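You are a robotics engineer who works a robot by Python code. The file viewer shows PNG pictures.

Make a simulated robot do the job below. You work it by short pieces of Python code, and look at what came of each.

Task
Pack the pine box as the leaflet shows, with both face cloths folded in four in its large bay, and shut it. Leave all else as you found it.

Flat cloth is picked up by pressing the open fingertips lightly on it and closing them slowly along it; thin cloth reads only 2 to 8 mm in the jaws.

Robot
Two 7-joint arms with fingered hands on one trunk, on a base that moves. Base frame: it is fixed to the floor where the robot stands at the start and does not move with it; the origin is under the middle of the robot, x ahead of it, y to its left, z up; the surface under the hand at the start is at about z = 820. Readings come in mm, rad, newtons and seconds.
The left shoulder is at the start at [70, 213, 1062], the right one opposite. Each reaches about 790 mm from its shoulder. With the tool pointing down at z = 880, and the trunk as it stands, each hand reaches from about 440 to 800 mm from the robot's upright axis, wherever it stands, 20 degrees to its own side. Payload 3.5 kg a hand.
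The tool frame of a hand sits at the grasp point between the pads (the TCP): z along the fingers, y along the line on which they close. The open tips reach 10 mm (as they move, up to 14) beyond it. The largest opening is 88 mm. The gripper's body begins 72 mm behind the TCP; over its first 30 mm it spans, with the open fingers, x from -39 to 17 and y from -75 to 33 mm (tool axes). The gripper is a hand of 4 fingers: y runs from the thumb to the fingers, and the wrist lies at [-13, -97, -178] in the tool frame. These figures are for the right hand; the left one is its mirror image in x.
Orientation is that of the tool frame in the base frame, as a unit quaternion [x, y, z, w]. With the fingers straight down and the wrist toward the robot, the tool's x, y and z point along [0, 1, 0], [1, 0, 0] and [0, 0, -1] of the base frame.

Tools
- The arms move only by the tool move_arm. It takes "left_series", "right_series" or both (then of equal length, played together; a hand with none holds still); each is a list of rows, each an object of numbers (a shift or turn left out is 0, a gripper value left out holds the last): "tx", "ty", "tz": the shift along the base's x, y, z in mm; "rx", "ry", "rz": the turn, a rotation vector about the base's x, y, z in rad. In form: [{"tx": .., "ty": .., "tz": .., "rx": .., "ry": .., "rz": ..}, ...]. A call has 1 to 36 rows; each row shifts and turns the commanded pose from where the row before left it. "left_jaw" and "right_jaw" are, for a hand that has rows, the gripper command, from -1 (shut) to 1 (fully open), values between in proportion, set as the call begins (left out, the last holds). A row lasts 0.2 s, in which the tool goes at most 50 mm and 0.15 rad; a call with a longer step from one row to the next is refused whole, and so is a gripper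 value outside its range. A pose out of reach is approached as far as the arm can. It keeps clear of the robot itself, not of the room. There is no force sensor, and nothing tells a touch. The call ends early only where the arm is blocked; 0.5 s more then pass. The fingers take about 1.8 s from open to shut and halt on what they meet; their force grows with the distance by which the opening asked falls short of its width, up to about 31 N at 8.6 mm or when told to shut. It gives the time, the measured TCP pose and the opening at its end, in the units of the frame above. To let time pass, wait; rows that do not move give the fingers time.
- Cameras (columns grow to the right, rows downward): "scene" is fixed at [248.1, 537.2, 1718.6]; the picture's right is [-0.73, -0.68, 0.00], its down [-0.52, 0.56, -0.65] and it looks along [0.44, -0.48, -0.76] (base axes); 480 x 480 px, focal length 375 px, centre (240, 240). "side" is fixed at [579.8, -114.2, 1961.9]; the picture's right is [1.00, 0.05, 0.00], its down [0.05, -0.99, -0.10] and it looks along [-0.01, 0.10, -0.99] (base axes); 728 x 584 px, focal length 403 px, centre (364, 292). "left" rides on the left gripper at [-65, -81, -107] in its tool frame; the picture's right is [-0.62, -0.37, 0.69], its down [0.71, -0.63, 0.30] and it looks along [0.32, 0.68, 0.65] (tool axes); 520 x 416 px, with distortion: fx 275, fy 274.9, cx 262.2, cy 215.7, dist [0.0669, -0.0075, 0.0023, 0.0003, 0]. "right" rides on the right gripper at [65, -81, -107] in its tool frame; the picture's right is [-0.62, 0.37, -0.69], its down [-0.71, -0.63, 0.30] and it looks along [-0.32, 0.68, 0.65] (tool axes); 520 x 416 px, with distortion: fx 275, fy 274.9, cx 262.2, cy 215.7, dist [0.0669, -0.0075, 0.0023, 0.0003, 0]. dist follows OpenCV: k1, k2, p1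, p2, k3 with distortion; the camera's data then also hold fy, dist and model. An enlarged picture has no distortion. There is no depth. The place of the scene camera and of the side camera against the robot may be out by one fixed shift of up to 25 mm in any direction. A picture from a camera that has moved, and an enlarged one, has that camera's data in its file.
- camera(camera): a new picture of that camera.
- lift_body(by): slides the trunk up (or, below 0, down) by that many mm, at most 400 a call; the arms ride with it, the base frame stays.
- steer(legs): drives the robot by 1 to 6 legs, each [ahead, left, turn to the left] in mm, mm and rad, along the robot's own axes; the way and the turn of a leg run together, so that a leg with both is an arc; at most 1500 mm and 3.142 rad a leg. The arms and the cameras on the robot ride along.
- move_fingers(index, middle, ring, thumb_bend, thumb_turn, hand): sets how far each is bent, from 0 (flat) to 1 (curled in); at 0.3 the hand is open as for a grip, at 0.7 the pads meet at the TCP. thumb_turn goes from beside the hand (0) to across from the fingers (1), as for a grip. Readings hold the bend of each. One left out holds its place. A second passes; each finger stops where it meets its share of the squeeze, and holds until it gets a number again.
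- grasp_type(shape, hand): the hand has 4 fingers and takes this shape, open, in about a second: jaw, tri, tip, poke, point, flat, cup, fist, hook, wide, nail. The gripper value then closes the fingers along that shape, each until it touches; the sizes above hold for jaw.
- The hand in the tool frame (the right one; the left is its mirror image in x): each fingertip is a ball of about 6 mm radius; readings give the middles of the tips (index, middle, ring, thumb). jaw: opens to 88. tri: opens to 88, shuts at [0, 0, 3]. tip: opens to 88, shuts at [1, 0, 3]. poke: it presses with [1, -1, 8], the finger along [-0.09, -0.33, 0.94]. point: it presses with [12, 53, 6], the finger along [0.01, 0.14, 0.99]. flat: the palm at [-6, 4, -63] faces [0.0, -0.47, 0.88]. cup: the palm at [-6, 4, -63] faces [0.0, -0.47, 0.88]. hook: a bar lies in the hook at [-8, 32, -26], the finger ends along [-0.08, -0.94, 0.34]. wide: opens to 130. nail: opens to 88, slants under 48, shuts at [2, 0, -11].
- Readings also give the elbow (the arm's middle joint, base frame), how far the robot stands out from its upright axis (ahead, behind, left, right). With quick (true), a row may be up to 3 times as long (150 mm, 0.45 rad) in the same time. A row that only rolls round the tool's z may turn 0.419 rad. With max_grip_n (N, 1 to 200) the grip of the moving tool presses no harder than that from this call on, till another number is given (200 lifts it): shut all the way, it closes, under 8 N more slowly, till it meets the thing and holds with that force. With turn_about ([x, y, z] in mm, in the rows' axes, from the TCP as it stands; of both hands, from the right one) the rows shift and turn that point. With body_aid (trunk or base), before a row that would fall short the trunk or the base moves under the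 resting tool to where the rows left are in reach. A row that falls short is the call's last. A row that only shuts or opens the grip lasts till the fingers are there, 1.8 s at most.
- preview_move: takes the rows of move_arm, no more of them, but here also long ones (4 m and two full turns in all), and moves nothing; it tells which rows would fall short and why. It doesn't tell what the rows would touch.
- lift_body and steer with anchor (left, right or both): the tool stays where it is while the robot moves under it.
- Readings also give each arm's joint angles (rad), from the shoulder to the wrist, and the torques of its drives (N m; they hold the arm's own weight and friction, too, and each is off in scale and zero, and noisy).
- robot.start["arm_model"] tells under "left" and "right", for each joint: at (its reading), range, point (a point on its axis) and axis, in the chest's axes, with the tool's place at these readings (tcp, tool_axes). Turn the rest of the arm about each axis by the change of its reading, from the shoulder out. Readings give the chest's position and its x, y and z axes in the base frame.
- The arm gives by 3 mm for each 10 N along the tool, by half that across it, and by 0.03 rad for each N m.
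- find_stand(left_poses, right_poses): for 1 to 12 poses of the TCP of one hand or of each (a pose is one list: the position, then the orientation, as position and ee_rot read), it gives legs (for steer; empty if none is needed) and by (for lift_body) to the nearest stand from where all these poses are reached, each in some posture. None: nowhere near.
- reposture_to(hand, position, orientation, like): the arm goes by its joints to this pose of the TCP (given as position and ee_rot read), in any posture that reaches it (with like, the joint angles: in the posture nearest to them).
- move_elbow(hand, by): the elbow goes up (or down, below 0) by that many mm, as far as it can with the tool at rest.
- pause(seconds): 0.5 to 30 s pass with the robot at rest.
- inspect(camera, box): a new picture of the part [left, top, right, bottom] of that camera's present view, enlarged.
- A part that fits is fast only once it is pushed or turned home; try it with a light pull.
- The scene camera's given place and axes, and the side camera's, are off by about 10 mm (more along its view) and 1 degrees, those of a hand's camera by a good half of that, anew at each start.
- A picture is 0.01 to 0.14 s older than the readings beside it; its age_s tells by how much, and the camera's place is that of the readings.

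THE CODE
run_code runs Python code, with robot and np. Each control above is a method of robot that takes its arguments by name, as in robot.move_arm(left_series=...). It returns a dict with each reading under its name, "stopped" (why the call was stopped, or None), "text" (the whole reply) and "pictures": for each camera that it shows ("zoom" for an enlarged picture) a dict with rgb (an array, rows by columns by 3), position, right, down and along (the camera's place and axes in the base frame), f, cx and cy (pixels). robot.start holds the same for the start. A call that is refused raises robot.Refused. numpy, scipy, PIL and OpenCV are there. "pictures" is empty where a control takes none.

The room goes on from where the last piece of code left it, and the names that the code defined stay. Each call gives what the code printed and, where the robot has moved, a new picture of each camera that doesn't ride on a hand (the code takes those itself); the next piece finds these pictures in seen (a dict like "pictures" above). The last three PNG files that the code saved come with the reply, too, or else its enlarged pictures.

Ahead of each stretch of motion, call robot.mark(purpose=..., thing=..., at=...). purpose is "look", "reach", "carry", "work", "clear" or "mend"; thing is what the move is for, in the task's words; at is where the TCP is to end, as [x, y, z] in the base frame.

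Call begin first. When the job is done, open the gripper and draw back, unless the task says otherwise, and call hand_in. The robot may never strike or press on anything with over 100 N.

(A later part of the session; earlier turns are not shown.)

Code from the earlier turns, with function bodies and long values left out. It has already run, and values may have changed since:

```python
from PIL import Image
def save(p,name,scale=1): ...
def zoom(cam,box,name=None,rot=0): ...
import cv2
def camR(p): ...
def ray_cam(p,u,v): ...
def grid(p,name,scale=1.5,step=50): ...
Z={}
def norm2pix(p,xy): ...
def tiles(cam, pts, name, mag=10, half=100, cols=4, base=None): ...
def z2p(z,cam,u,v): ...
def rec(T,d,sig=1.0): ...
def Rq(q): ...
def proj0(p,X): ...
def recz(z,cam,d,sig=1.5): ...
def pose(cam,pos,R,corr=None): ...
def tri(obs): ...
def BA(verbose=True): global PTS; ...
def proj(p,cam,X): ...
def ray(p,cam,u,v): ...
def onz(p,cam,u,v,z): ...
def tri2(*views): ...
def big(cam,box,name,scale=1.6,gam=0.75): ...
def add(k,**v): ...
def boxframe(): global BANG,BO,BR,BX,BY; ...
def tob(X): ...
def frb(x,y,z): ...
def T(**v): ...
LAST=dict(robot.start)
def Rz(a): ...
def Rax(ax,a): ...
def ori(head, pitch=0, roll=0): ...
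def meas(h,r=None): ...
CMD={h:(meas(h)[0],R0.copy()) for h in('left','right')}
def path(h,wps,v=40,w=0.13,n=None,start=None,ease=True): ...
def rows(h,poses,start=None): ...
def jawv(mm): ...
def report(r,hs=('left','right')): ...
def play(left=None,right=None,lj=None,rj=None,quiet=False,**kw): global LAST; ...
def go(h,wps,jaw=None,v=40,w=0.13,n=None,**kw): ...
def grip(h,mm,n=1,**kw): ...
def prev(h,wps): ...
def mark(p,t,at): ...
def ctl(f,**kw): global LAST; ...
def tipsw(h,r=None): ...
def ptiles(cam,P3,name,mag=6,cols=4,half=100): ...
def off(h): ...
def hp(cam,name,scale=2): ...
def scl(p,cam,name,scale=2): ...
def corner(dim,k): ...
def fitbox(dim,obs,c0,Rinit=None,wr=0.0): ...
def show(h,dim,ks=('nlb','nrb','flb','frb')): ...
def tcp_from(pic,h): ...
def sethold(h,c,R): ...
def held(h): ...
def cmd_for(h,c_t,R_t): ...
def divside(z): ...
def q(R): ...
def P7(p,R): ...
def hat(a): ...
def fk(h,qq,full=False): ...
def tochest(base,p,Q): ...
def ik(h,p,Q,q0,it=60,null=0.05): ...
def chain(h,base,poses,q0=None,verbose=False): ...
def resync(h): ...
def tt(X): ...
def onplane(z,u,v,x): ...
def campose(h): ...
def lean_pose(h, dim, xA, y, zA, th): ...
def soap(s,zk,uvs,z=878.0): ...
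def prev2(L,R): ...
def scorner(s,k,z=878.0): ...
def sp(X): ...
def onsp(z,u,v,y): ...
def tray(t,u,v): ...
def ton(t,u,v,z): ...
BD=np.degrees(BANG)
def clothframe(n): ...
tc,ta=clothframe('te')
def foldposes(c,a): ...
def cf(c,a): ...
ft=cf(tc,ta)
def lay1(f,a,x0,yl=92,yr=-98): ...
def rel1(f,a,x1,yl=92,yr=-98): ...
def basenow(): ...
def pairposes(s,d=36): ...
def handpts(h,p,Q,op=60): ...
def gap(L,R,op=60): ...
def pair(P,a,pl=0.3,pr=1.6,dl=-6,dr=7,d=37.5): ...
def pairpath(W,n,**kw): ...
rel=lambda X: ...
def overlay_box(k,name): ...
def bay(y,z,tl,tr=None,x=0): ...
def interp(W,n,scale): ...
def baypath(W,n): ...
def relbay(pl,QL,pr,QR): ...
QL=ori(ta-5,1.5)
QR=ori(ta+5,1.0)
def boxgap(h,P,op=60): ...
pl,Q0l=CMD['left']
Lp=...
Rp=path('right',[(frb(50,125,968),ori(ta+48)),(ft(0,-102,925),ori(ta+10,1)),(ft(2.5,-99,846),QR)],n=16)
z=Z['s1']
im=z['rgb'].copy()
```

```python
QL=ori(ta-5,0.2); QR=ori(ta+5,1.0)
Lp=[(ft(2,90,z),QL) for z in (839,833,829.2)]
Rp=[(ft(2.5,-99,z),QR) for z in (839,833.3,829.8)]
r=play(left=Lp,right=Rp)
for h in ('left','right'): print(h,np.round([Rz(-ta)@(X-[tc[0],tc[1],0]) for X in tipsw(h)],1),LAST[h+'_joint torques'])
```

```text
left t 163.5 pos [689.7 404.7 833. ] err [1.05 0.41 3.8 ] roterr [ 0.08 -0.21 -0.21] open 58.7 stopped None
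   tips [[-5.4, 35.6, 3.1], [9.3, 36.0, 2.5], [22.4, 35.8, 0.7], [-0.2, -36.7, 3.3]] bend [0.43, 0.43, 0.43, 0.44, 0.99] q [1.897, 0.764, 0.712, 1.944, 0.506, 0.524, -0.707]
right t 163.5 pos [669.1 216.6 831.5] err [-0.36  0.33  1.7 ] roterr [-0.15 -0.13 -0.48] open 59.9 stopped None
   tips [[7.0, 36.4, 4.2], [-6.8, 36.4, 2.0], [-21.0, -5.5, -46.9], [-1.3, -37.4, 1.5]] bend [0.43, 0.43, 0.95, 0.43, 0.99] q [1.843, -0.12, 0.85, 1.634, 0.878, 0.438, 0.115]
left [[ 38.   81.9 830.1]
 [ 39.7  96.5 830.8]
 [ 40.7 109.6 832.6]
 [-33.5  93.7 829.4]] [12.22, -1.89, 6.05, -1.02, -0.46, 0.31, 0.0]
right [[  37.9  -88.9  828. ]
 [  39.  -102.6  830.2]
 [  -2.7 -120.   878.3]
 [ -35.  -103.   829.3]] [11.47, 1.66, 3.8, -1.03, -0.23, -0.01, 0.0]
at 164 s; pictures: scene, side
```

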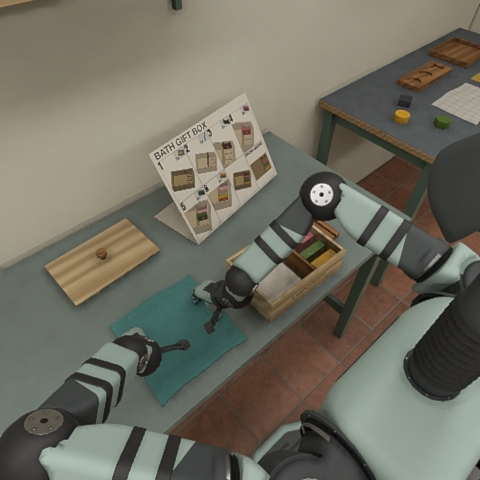

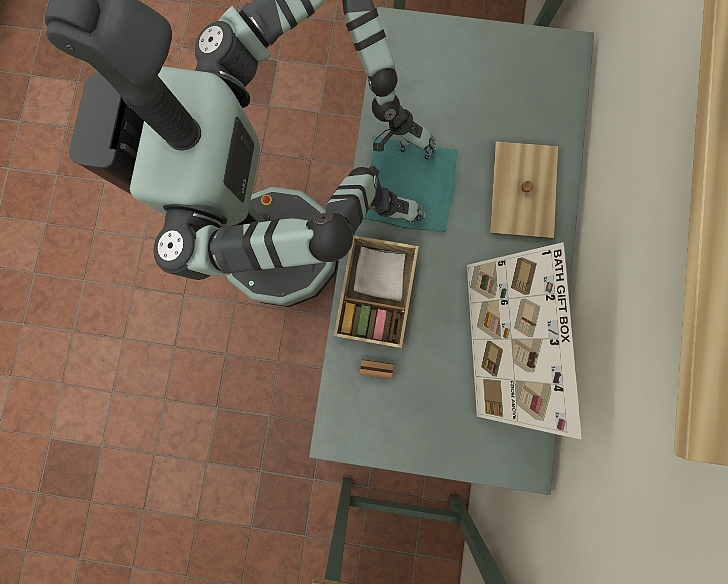

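```python
r=play(left=[(ft(2,90,826.9),QL)],right=[(ft(2.5,-99,829.1),QR)])
for h in ('left','right'): print(h,LAST[h+'_joint torques'])
if LAST['left_joint torques'][2]<5.6 or LAST['left_joint torques'][0]<11.2:
    mark('work','teal face cloth',CMD['right'][0])
    r=play(left=[(ft(2,90,826.6),QL)]*11,right=[(ft(2.5,-99,828.9),QR)]*11,lj=0,rj=0,max_grip_n=7)
    for h in ('left','right'): print(h,LAST[h+'_joint torques'])
Z['r1']=hp('right','r1.png'); Z['l1']=hp('left','l1.png')
Z['s1']=big('side',[350,110,480,240],'s1.png',1.3)
```

```text
left t 164.1 pos [690.5 404.6 831.7] err [1.85 0.31 4.8 ] roterr [ 0.17 -0.14 -0.21] open 59.0 stopped None
   tips [[-4.9, 35.7, 3.5], [9.3, 36.0, 2.5], [22.4, 35.8, 0.7], [-0.2, -37.0, 1.8]] bend [0.43, 0.43, 0.43, 0.43, 0.99] q [1.894, 0.763, 0.712, 1.941, 0.501, 0.525, -0.709]
right t 164.1 pos [668.6 216.4 831.3] err [-0.86  0.13  2.2 ] roterr [-0.15 -0.13 -0.48] open 57.8 stopped None
   tips [[8.6, 35.9, 2.7], [-6.8, 36.4, 2.0], [-21.0, -5.5, -46.9], [0.2, -37.5, 1.9]] bend [0.43, 0.43, 0.95, 0.44, 0.99] q [1.843, -0.12, 0.848, 1.634, 0.876, 0.438, 0.112]
left [10.83, -2.19, 4.9, -1.13, -0.34, 0.05, -0.07]
right [10.31, 2.01, 3.11, -1.17, -0.13, -0.03, -0.05]
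left t 166.8 pos [690.4 404.4 832.7] err [1.75 0.11 6.1 ] roterr [-0.02 -0.45 -0.21] open 0.0 stopped None
   tips [[-4.5, 4.5, 4.0], [8.2, 4.0, 4.8], [22.6, -0.7, 0.7], [-0.4, -12.1, 4.2]] bend [0.7, 0.7, 0.72, 0.7, 1.0] q [1.894, 0.763, 0.712, 1.939, 0.497, 0.524, -0.71]
right t 166.8 pos [667.9 216.6 832.6] err [-1.56  0.33  3.7 ] roterr [-0.07 -0.21 -0.32] open 0.0 stopped None
   tips [[8.2, 0.1, 2.7], [-7.5, 2.3, 3.6], [-21.0, -5.5, -46.9], [0.4, -14.3, 3.4]] bend [0.7, 0.71, 0.95, 0.69, 1.0] q [1.843, -0.12, 0.85, 1.632, 0.876, 0.436, 0.113]
left [9.64, -1.73, 3.02, -0.91, 0.44, -0.21, -0.05]
right [10.65, 2.24, 2.58, -0.89, 0.26, -0.28, -0.07]
at 167 s; pictures: scene, side, r1.png, l1.png, s1.png
```

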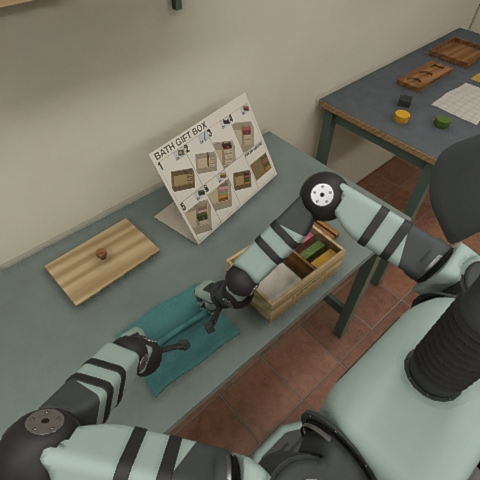

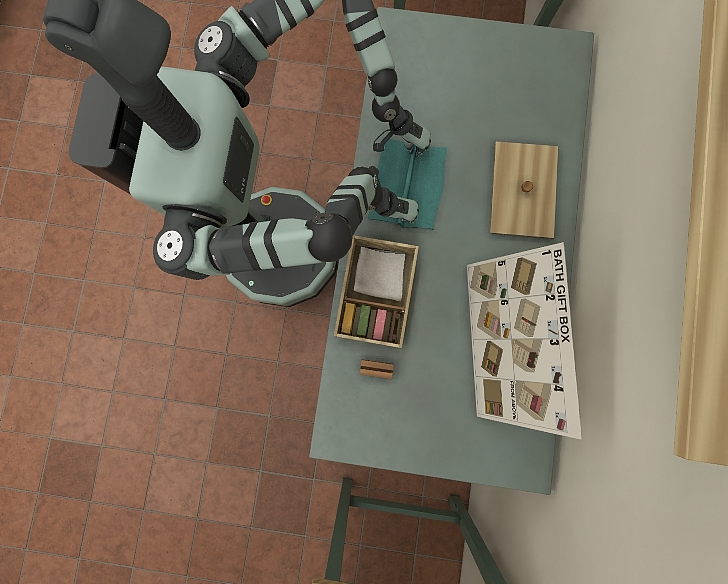

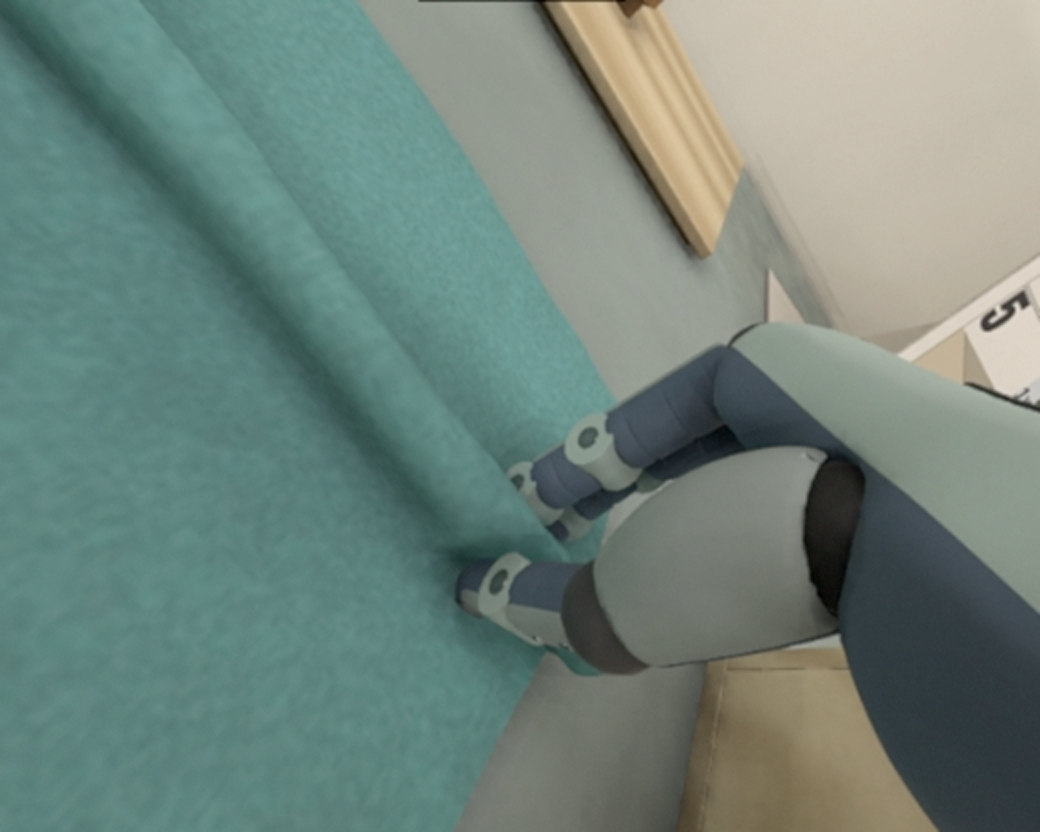

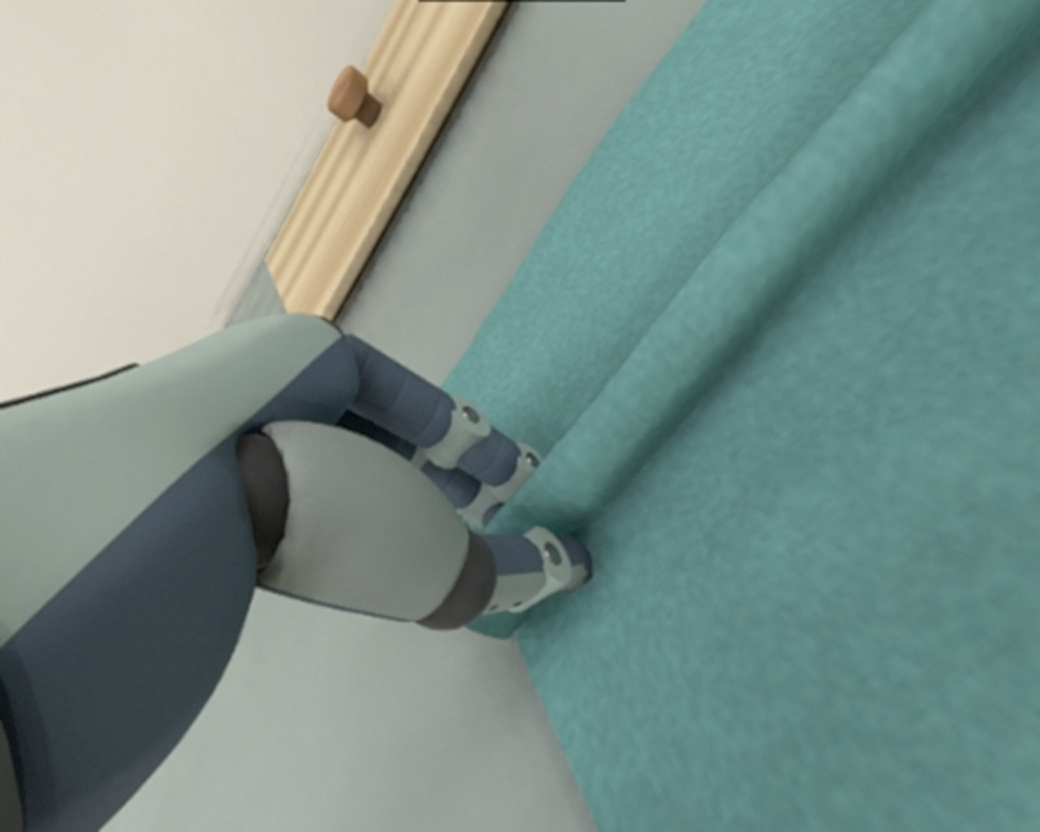

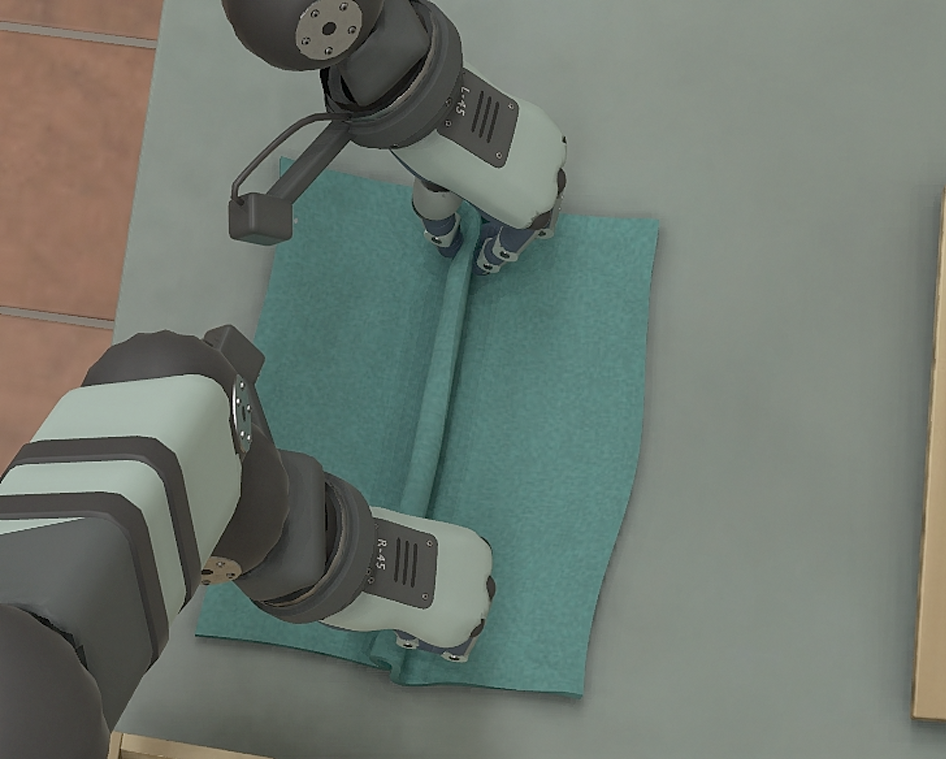

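```python
LO=np.array([-1.5,0,-2.5])   # left hand's offset
def lay1(f,a,x0,yl=90,yr=-99):
    W=[(x0-18,928,9),(x0-60,888,13),(x0-92,853,14),(x0-104,843,14)]
    return [(f(x+1,yl,z)+LO,ori(a-5,p)) for x,z,p in W],[(f(x,yr,z),ori(a+5,p)) for x,z,p in W]
Lp=path('left',[(ft(6,90,860)+LO,QL),(ft(61,90,936)+LO,ori(ta-5,6))],n=8)
Rp=path('right',[(ft(6,-99,860),QR),(ft(60,-99,936),ori(ta+5,6))],n=8)
L,R=lay1(ft,ta,60); L2,R2=rel1(ft,ta,-44,90,-99)
prev2(Lp+L+L2,Rp+R+R2); print(boxgap('right',R+R2))
mark('work','teal face cloth',Rp[-1][0])
r=play(left=Lp,right=Rp)
Z['r1']=hp('right','r1.png')
Z['s1']=big('side',[350,110,480,240],'s1.png',1.3)
```

```text
every row is in reach
[57, 55, 48, 44, 44, 46, 49, 52, 54]
left t 168.8 pos [746.8 399.2 935.1] err [0.97 1.06 1.6 ] roterr [ 0.13  0.29 -0.23] open 0.0 stopped None
   tips [[-5.1, 2.5, 2.7], [9.1, 2.3, 3.9], [23.9, -1.3, 0.5], [-0.2, -11.1, 3.4]] bend [0.69, 0.71, 0.72, 0.7, 1.0] q [2.105, 0.754, 0.791, 1.876, 0.637, 0.354, -0.672]
right t 168.8 pos [725.8 211.9 935.9] err [-0.84  1.63 -0.1 ] roterr [ 0.16 -0.08 -0.47] open 0.0 stopped None
   tips [[8.8, 1.1, 3.3], [-5.0, 1.6, 3.4], [-20.8, -2.2, -54.7], [1.6, -11.4, 2.9]] bend [0.7, 0.71, 1.0, 0.68, 1.0] q [2.051, -0.061, 0.915, 1.58, 0.885, 0.281, 0.012]
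at 169 s; pictures: scene, side, r1.png, s1.png
```

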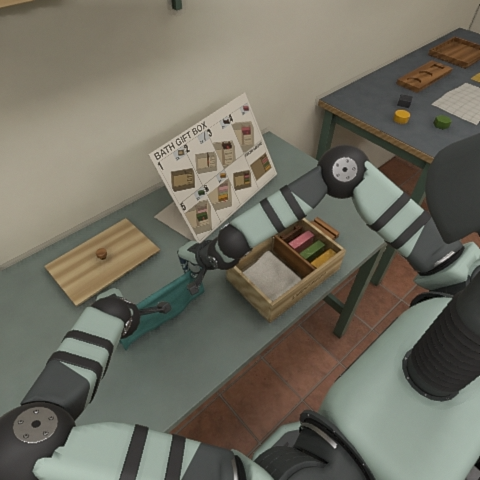

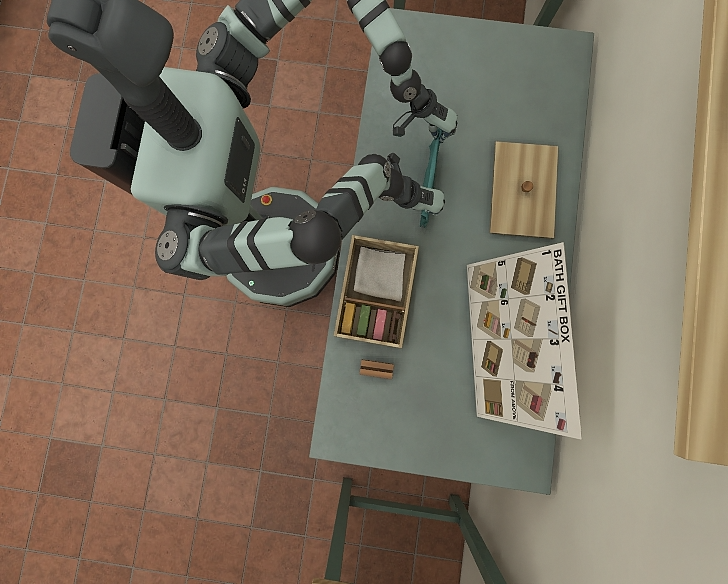

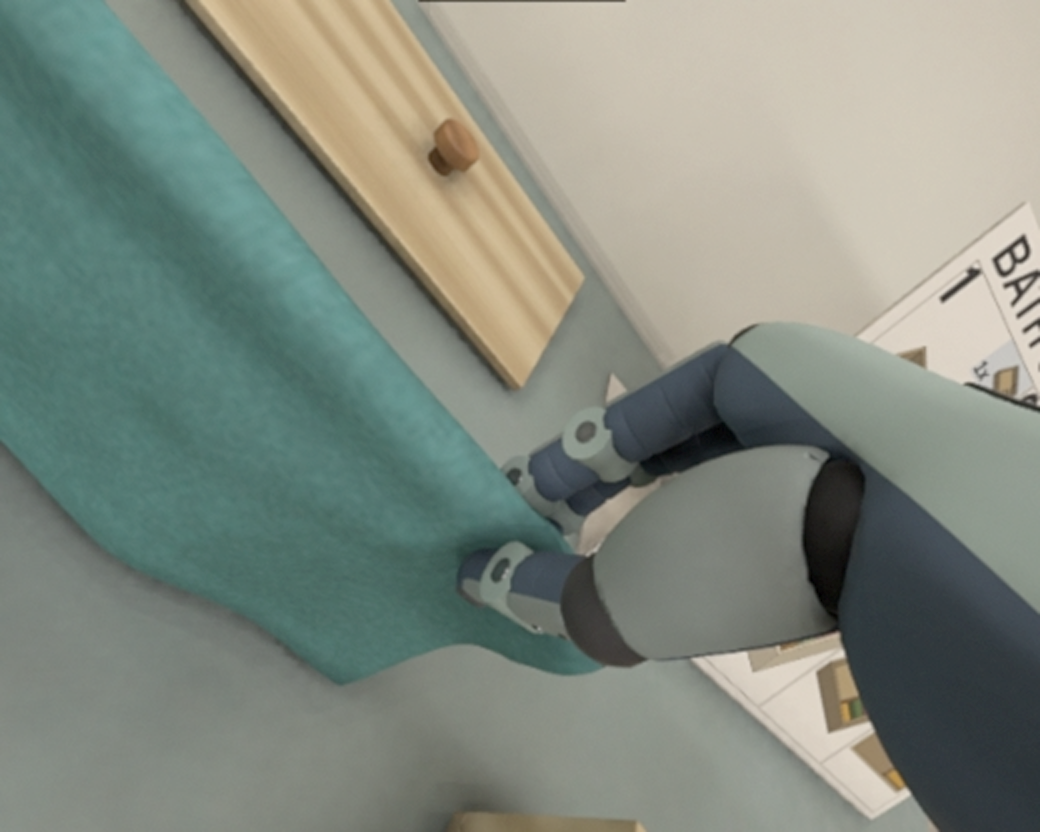

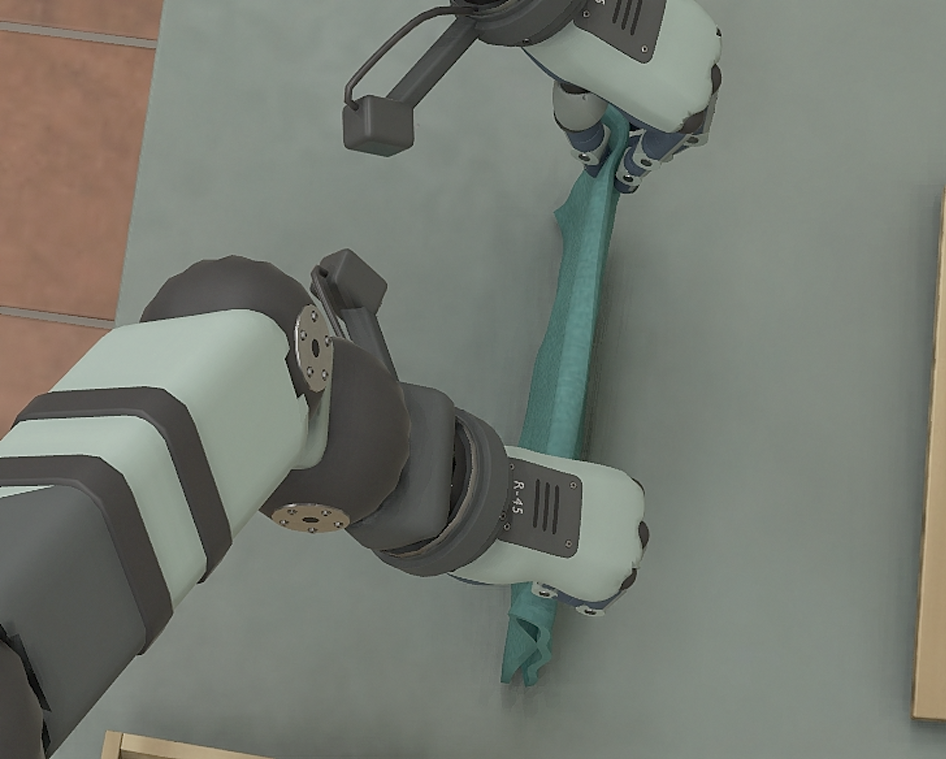

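```python
rt=lambda X:(Rz(-ta)@(X-[tc[0],tc[1],0])).round(1)
X,e=T(r1=(340,685),s1=(503,683)); print(rt(X),e)
for uv in [(0,440),(110,553),(235,608)]: print([rt(onz(Z['r1'],'right',*uv,zz)).tolist() for zz in (820,825,830)])
for uv in [(555,214),(560,270),(537,365),(520,445)]: print(rt(onz(Z['s1'],'side',*uv,822)))
Z['c1']=big('scene',[110,255,220,365],'c1.png',1.6); Z['l1']=hp('left','l1.png')
```

```text
[  51.4 -124.6  825. ] 0.6211341515326846
[[40.5, 4.0, 820.0], [38.8, 2.9, 825.0], [37.0, 1.9, 830.0]]
[[36.5, -39.0, 820.0], [34.8, -39.1, 825.0], [33.1, -39.1, 830.0]]
[[48.0, -78.3, 820.0], [46.1, -77.4, 825.0], [44.1, -76.5, 830.0]]
[ 41.9 119.1 822. ]
[ 48.7  90.5 822. ]
[ 44.6  39.9 822. ]
[ 42.4  -2.3 822. ]
at 170 s; pictures: c1.png, l1.png
```

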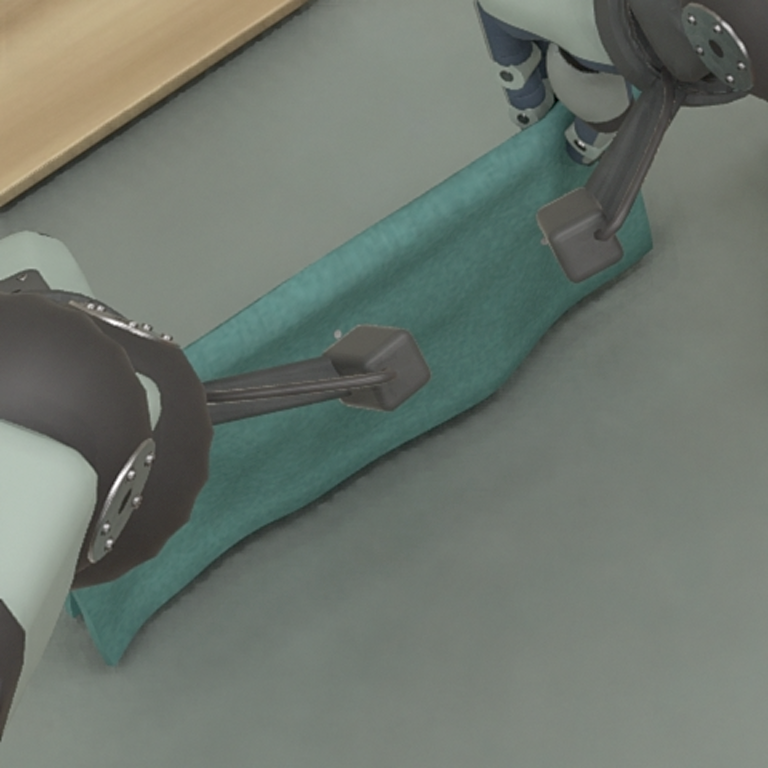

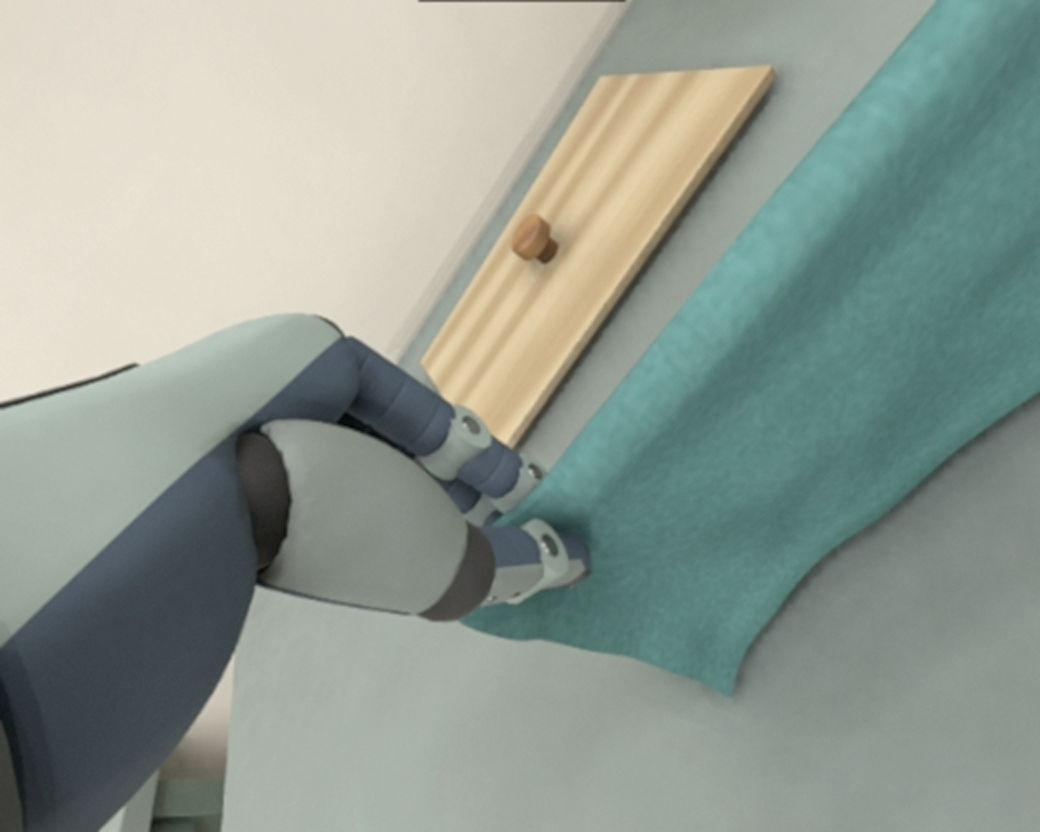

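```python
W=[(63,944,6),(67,951,6),(67,952,7),(62,946,8),(54,937,9),(42,927,9),(27,913,11),(12,899,12),(-3,885,13),(-17,870,14),(-30,856,14),(-39,847,14),(-44,843,14)]
L=[(ft(x+1,90,z)+LO,ori(ta-5,p)) for x,z,p in W]; R=[(ft(x,-99,z),ori(ta+5,p)) for x,z,p in W]
mark('work','teal face cloth',R[-1][0])
r=play(left=L,right=R)
Z['r1']=hp('right','r1.png')
Z['s1']=big('side',[350,110,480,240],'s1.png',1.3)
Z['c1']=big('scene',[110,255,230,375],'c1.png',1.6)
```

```text
left t 173.3 pos [642.4 412.4 842.4] err [0.   3.42 1.9 ] roterr [ 0.58  0.07 -0.32] open 0.0 stopped None
   tips [[-5.6, 3.1, 3.6], [9.3, 3.1, 4.6], [23.9, -1.3, 0.5], [-0.2, -11.1, 3.4]] bend [0.69, 0.71, 0.72, 0.7, 1.0] q [1.85, 1.0, 0.588, 2.243, 0.033, 0.918, -1.15]
right t 173.3 pos [623.5 224.5 842.9] err [ 0.29  3.39 -0.1 ] roterr [ 0.08 -0.21 -0.31] open 0.0 stopped None
   tips [[8.8, 1.1, 3.3], [-5.0, 1.6, 3.4], [-20.8, -2.2, -54.7], [1.6, -11.4, 2.9]] bend [0.7, 0.71, 1.0, 0.68, 1.0] q [1.859, -0.272, 0.841, 1.88, 1.182, 0.745, 0.602]
at 173 s; pictures: scene, side, r1.png, s1.png, c1.png
```

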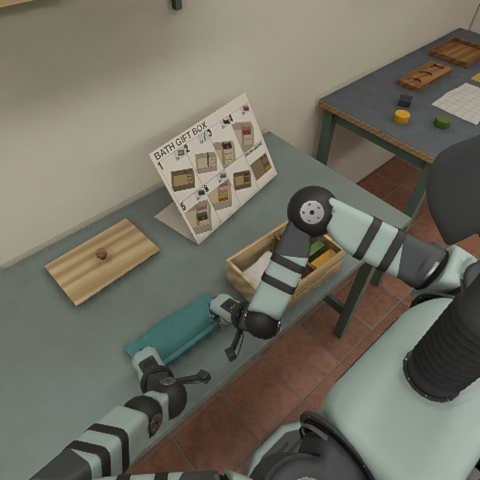

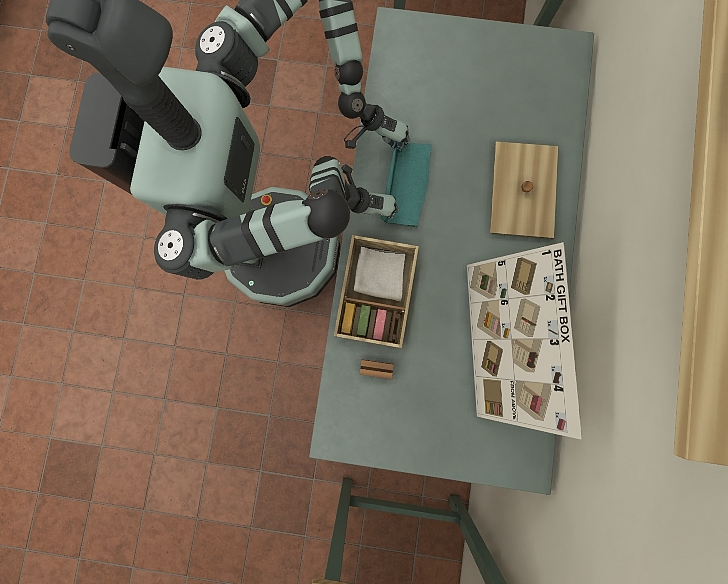

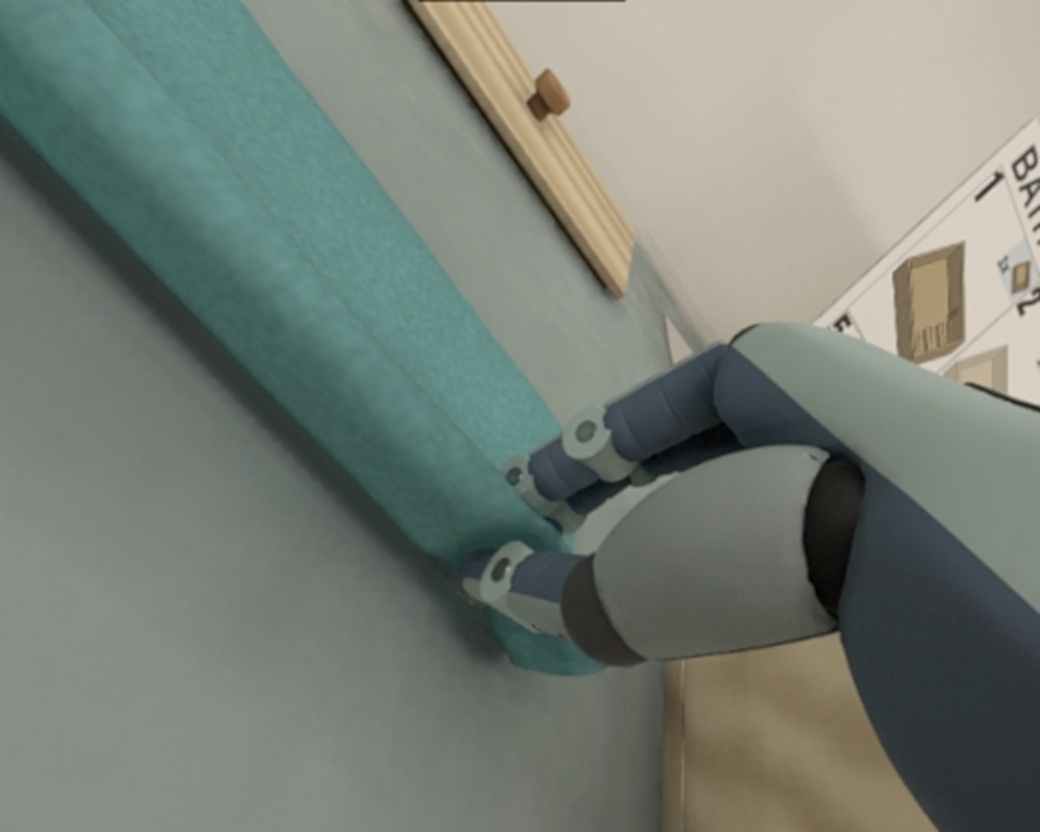

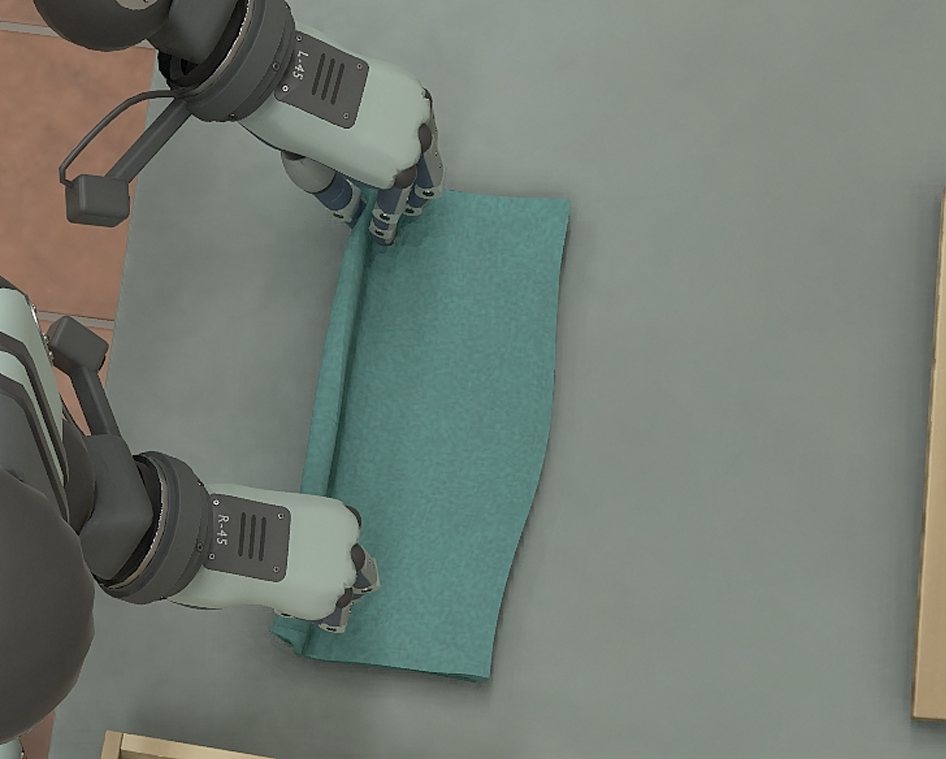

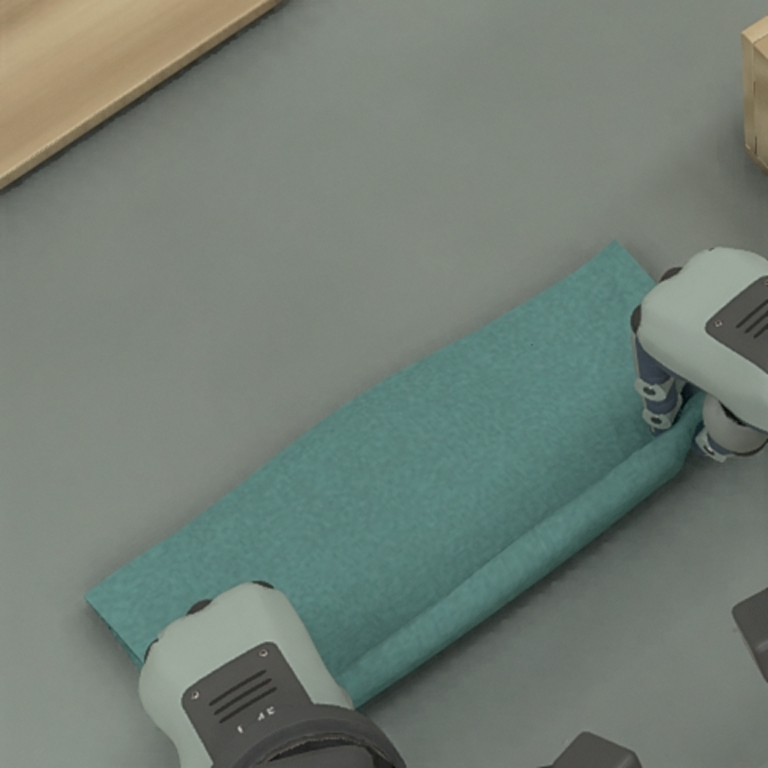

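```python
Z['s2']=big('side',[378,205,428,235],'s2.png',1.3,gam=0.55)
Z['c2']=big('scene',[112,330,152,370],'c2.png',1.6,gam=0.55)
```

```text
at 173 s; pictures: s2.png, c2.png
```

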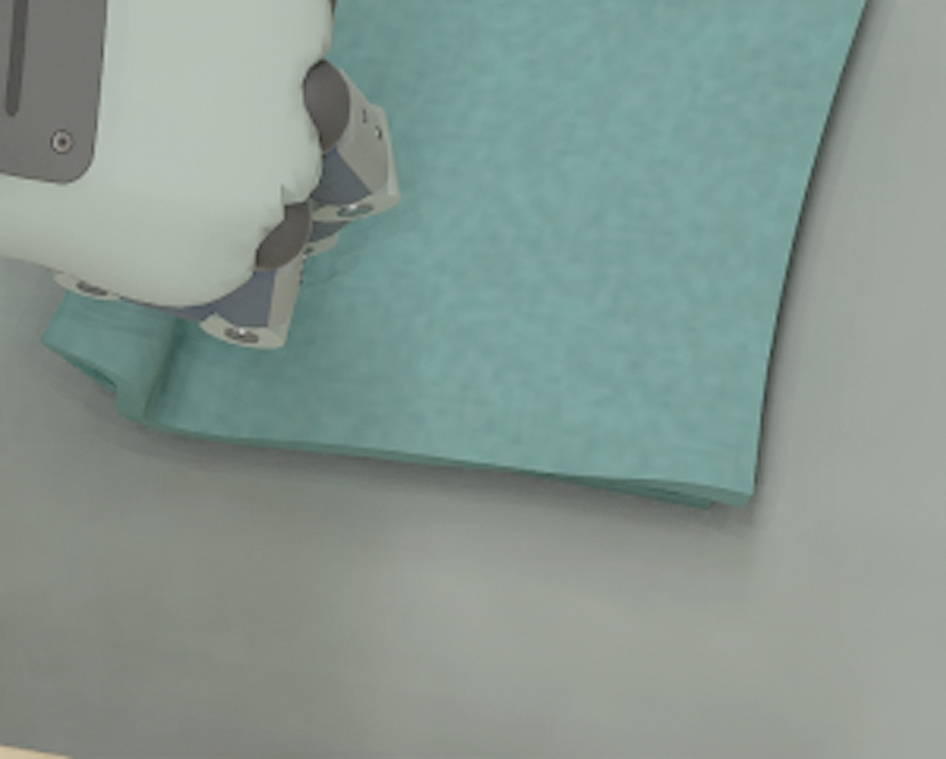

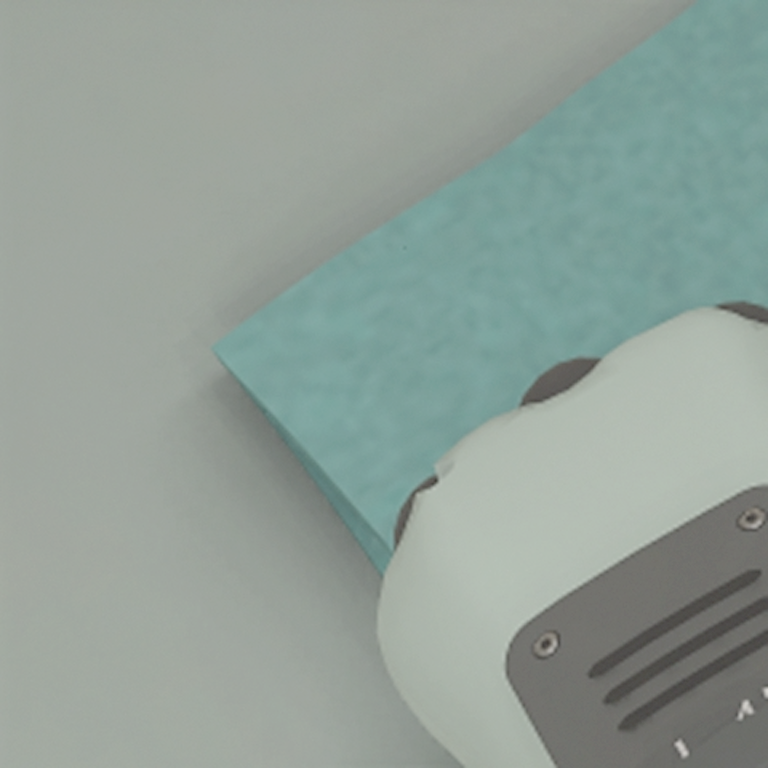

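```python
L,R=rel1(ft,ta,-44,90,-99); L=[(p+LO,Q) for p,Q in L]
L+=path('left',[(ft(-74,100,888),ori(ta-12,4)),(ft(-70,118,908),ori(ta-28,0))],start=L[-1],n=4)
R+=path('right',[(ft(-72,-99,890),ori(ta+12,4)),(ft(-58,-98,918),ori(ta+27,0))],start=R[-1],n=4)
print(gap(L,R),boxgap('right',R))
mark('clear','teal face cloth',R[-1][0])
r=play(left=L,right=R,lj=60,rj=60)
Z['r1']=hp('right','r1.png')
Z['s1']=big('side',[350,110,480,240],'s1.png',1.3)
Z['c1']=big('scene',[110,255,230,375],'c1.png',1.6)
```

```text
[34, 34, 34, 33, 33, 50, 83, 118, 129] [44, 46, 49, 52, 54, 51, 46, 42, 40]
left t 176.3 pos [621.9 442.  911.5] err [1.94 2.36 3.5 ] roterr [-0.15 -0.21 -0.22] open 58.9 stopped None
   tips [[-4.8, 36.1, 4.1], [9.7, 36.3, 2.9], [22.9, 36.0, 0.1], [-0.5, -37.2, 1.9]] bend [0.42, 0.43, 0.43, 0.44, 0.99] q [2.316, 1.182, 0.588, 2.218, 0.593, 0.206, -1.215]
right t 176.3 pos [609.9 226.  917.7] err [ 0.51  2.44 -0.3 ] roterr [ 0.09 -0.06 -0.24] open 60.8 stopped None
   tips [[7.9, 36.3, 3.0], [-6.4, 35.3, 3.9], [-20.8, -5.9, -47.2], [-0.5, -37.4, 2.9]] bend [0.43, 0.43, 0.95, 0.42, 0.99] q [2.065, 0.126, 1.021, 2.019, 0.815, 0.391, -0.194]
at 176 s; pictures: scene, side, r1.png, s1.png, c1.png
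```

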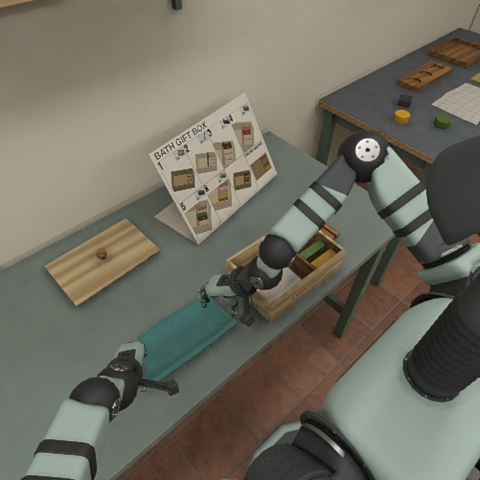

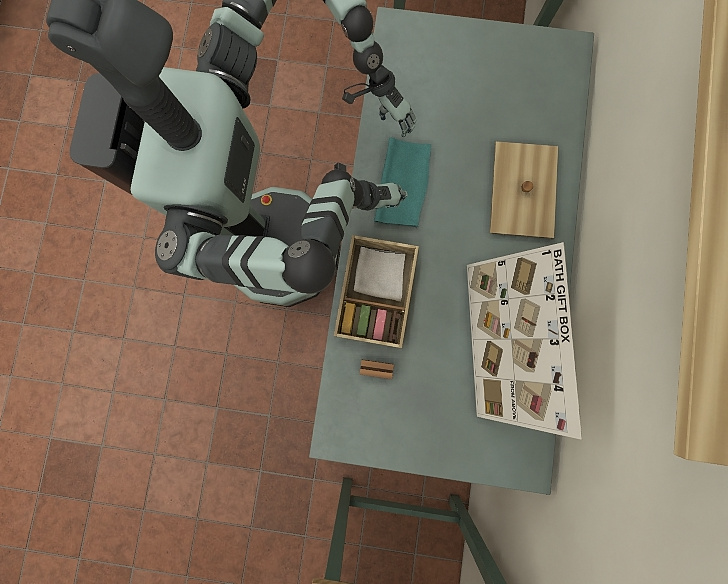

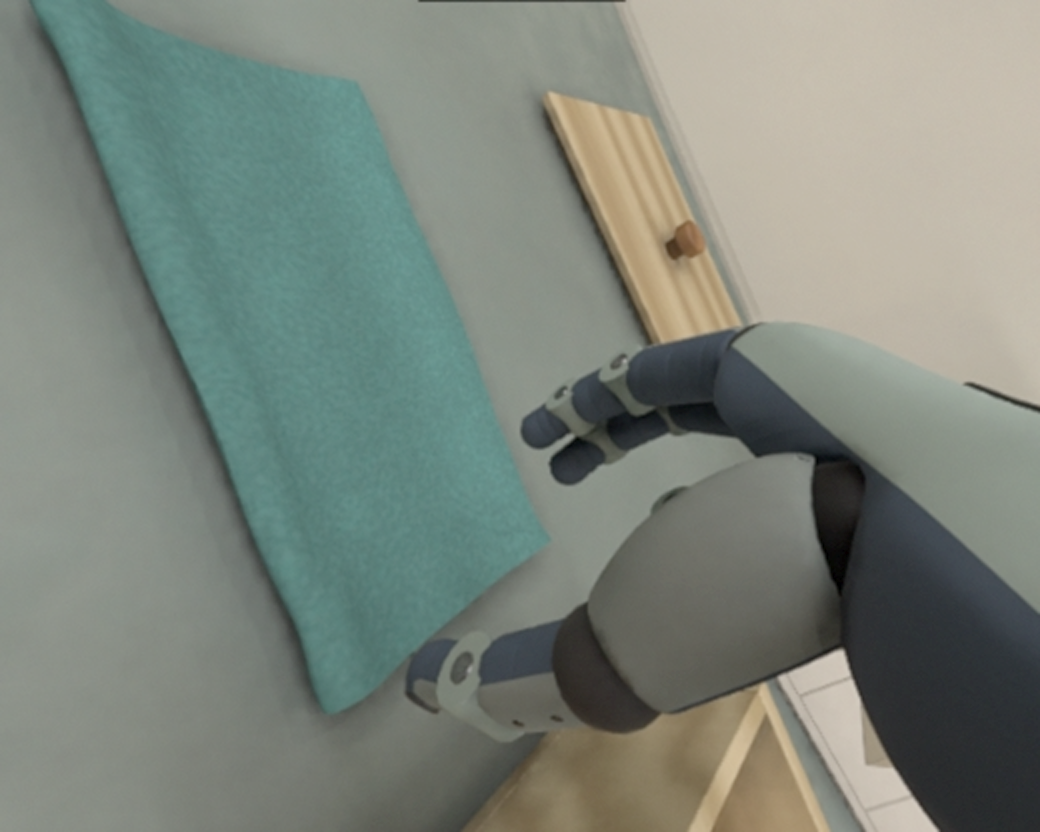

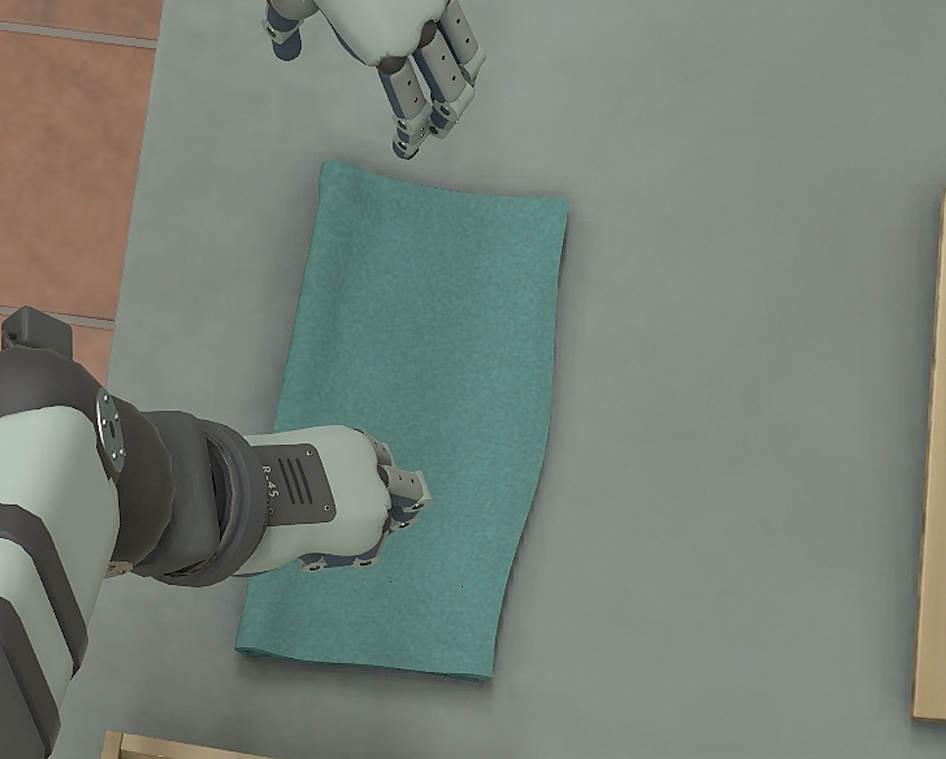

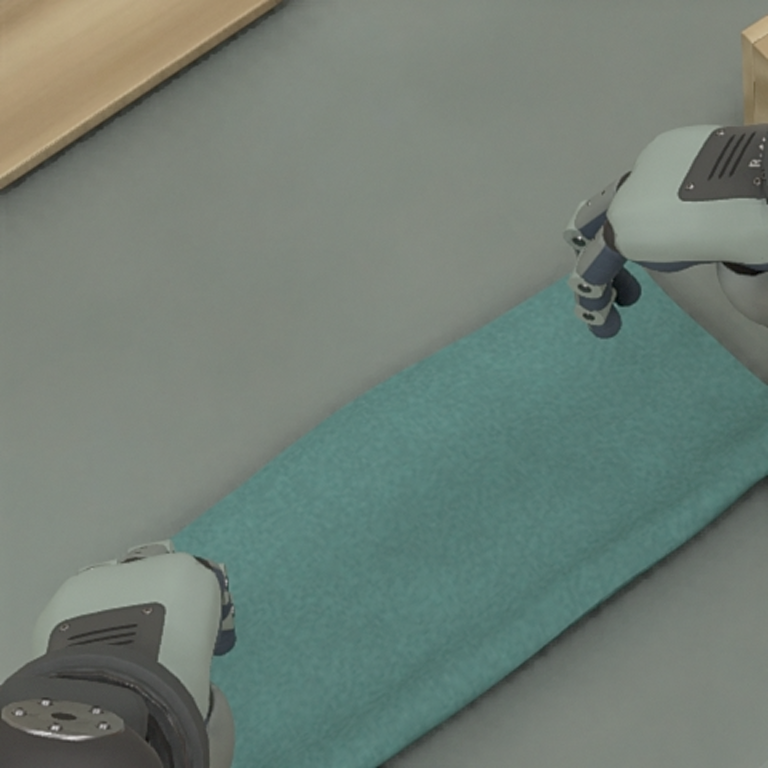

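```python
z=Z['s1']
for k,uv,zz in [('nl',(322,165),830),('fl',(568,199),827),('fr',(493,678),827),('nr',(235,649),830),('fm',(549,430),827),('nm',(281,400),830)]:
    X=onz(z,'side',*uv,zz); PTS['ts_'+k]=X; print(k,X,rt(X))
sc,sa=clothframe('ts'); print(sc,sa)
ey=(PTS['ts_nl']-PTS['ts_nr'])+(PTS['ts_fl']-PTS['ts_fr']); sl=np.degrees(np.arctan2(-ey[0],ey[1])); print('long axis',sl)
sa=0.7*sl+0.3*sa; sc=sc+Rz(sa)@[3,-1.2,0]; fs=cf(sc,sa)
QL=ori(sa-90,0.8); QR=ori(sa+90,0.8)
Lp=path('left',[(fs(-54,70,898),ori(sa-68)),(fs(-46,12,872),QL),(fs(-40,0,848)+LO,QL)],n=14)
Rp=path('right',[(fs(28,-45,900),ori(sa+72)),(fs(38,-6,872),QR),(fs(34,0,848),QR)],n=14)
print(gap(Lp,Rp),boxgap('right',Rp)); prev2(Lp,Rp)
assert min(gap(Lp,Rp))>=10
mark('reach','teal face cloth',fs(34,0,833))
r=play(left=Lp,right=Rp)
Z['l1']=hp('left','l1.png')
for h in ('left','right'): print(h,np.round([Rz(-sa)@(X-[sc[0],sc[1],0]) for X in tipsw(h)],1),LAST[h+'_joint torques'])
```

```text
nl [612.75 444.71 830.  ] [-77.7 122.3 830. ]
fl [736.88 434.82 827.  ] [ 46.8 125.4 827. ]
fr [710.81 187.65 827.  ] [  46.6 -123.1  827. ]
nr [583.36 194.36 830.  ] [ -80.8 -129.8  830. ]
fm [732.68 314.85 827.  ] [ 55.1   5.6 827. ]
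nm [598.95 321.93 830.  ] [-78.6  -1.3 830. ]
[660.95 315.38 828.5 ] -5.066497592125935
long axis -6.360054361483524
[118, 102, 87, 76, 67, 58, 45, 32, 24, 18, 17, 21, 18, 13] [42, 46, 50, 54, 60, 65, 72, 79, 86, 99, 103, 106, 103, 101]
every row is in reach
left t 179.6 pos [625.  319.2 848.2] err [2.47 1.16 2.7 ] roterr [ 0.22 -0.17 -0.56] open 58.9 stopped None
   tips [[-4.8, 36.1, 4.1], [9.7, 36.3, 2.9], [22.9, 36.0, 0.1], [-0.5, -37.2, 1.9]] bend [0.42, 0.43, 0.43, 0.44, 0.99] q [1.908, 0.658, 0.696, 1.766, 0.264, -0.438, -1.946]
right t 179.6 pos [698.5 309.7 849.2] err [ 0.87 -0.64  1.2 ] roterr [ 0.13  0.15 -0.21] open 60.8 stopped None
   tips [[7.9, 36.3, 3.0], [-6.4, 35.3, 3.9], [-20.8, -5.9, -47.2], [-0.5, -37.4, 2.9]] bend [0.43, 0.43, 0.95, 0.42, 0.99] q [1.693, -0.119, 0.812, 1.025, 0.169, -0.55, -1.477]
left [[-44.3 -34.8 844.4]
 [-29.8 -35.2 845.7]
 [-16.6 -35.  848.5]
 [-39.3  38.4 845.9]] [13.77, -0.97, 6.07, -1.29, -0.79, -0.19, -0.02]
right [[ 27.2  35.8 846.8]
 [ 41.5  34.8 845.8]
 [ 55.8  -7.3 896.2]
 [ 35.3 -37.9 845.7]] [15.39, 0.98, 4.25, -2.62, -0.81, 0.08, 0.12]
at 180 s; pictures: scene, side, l1.png
```

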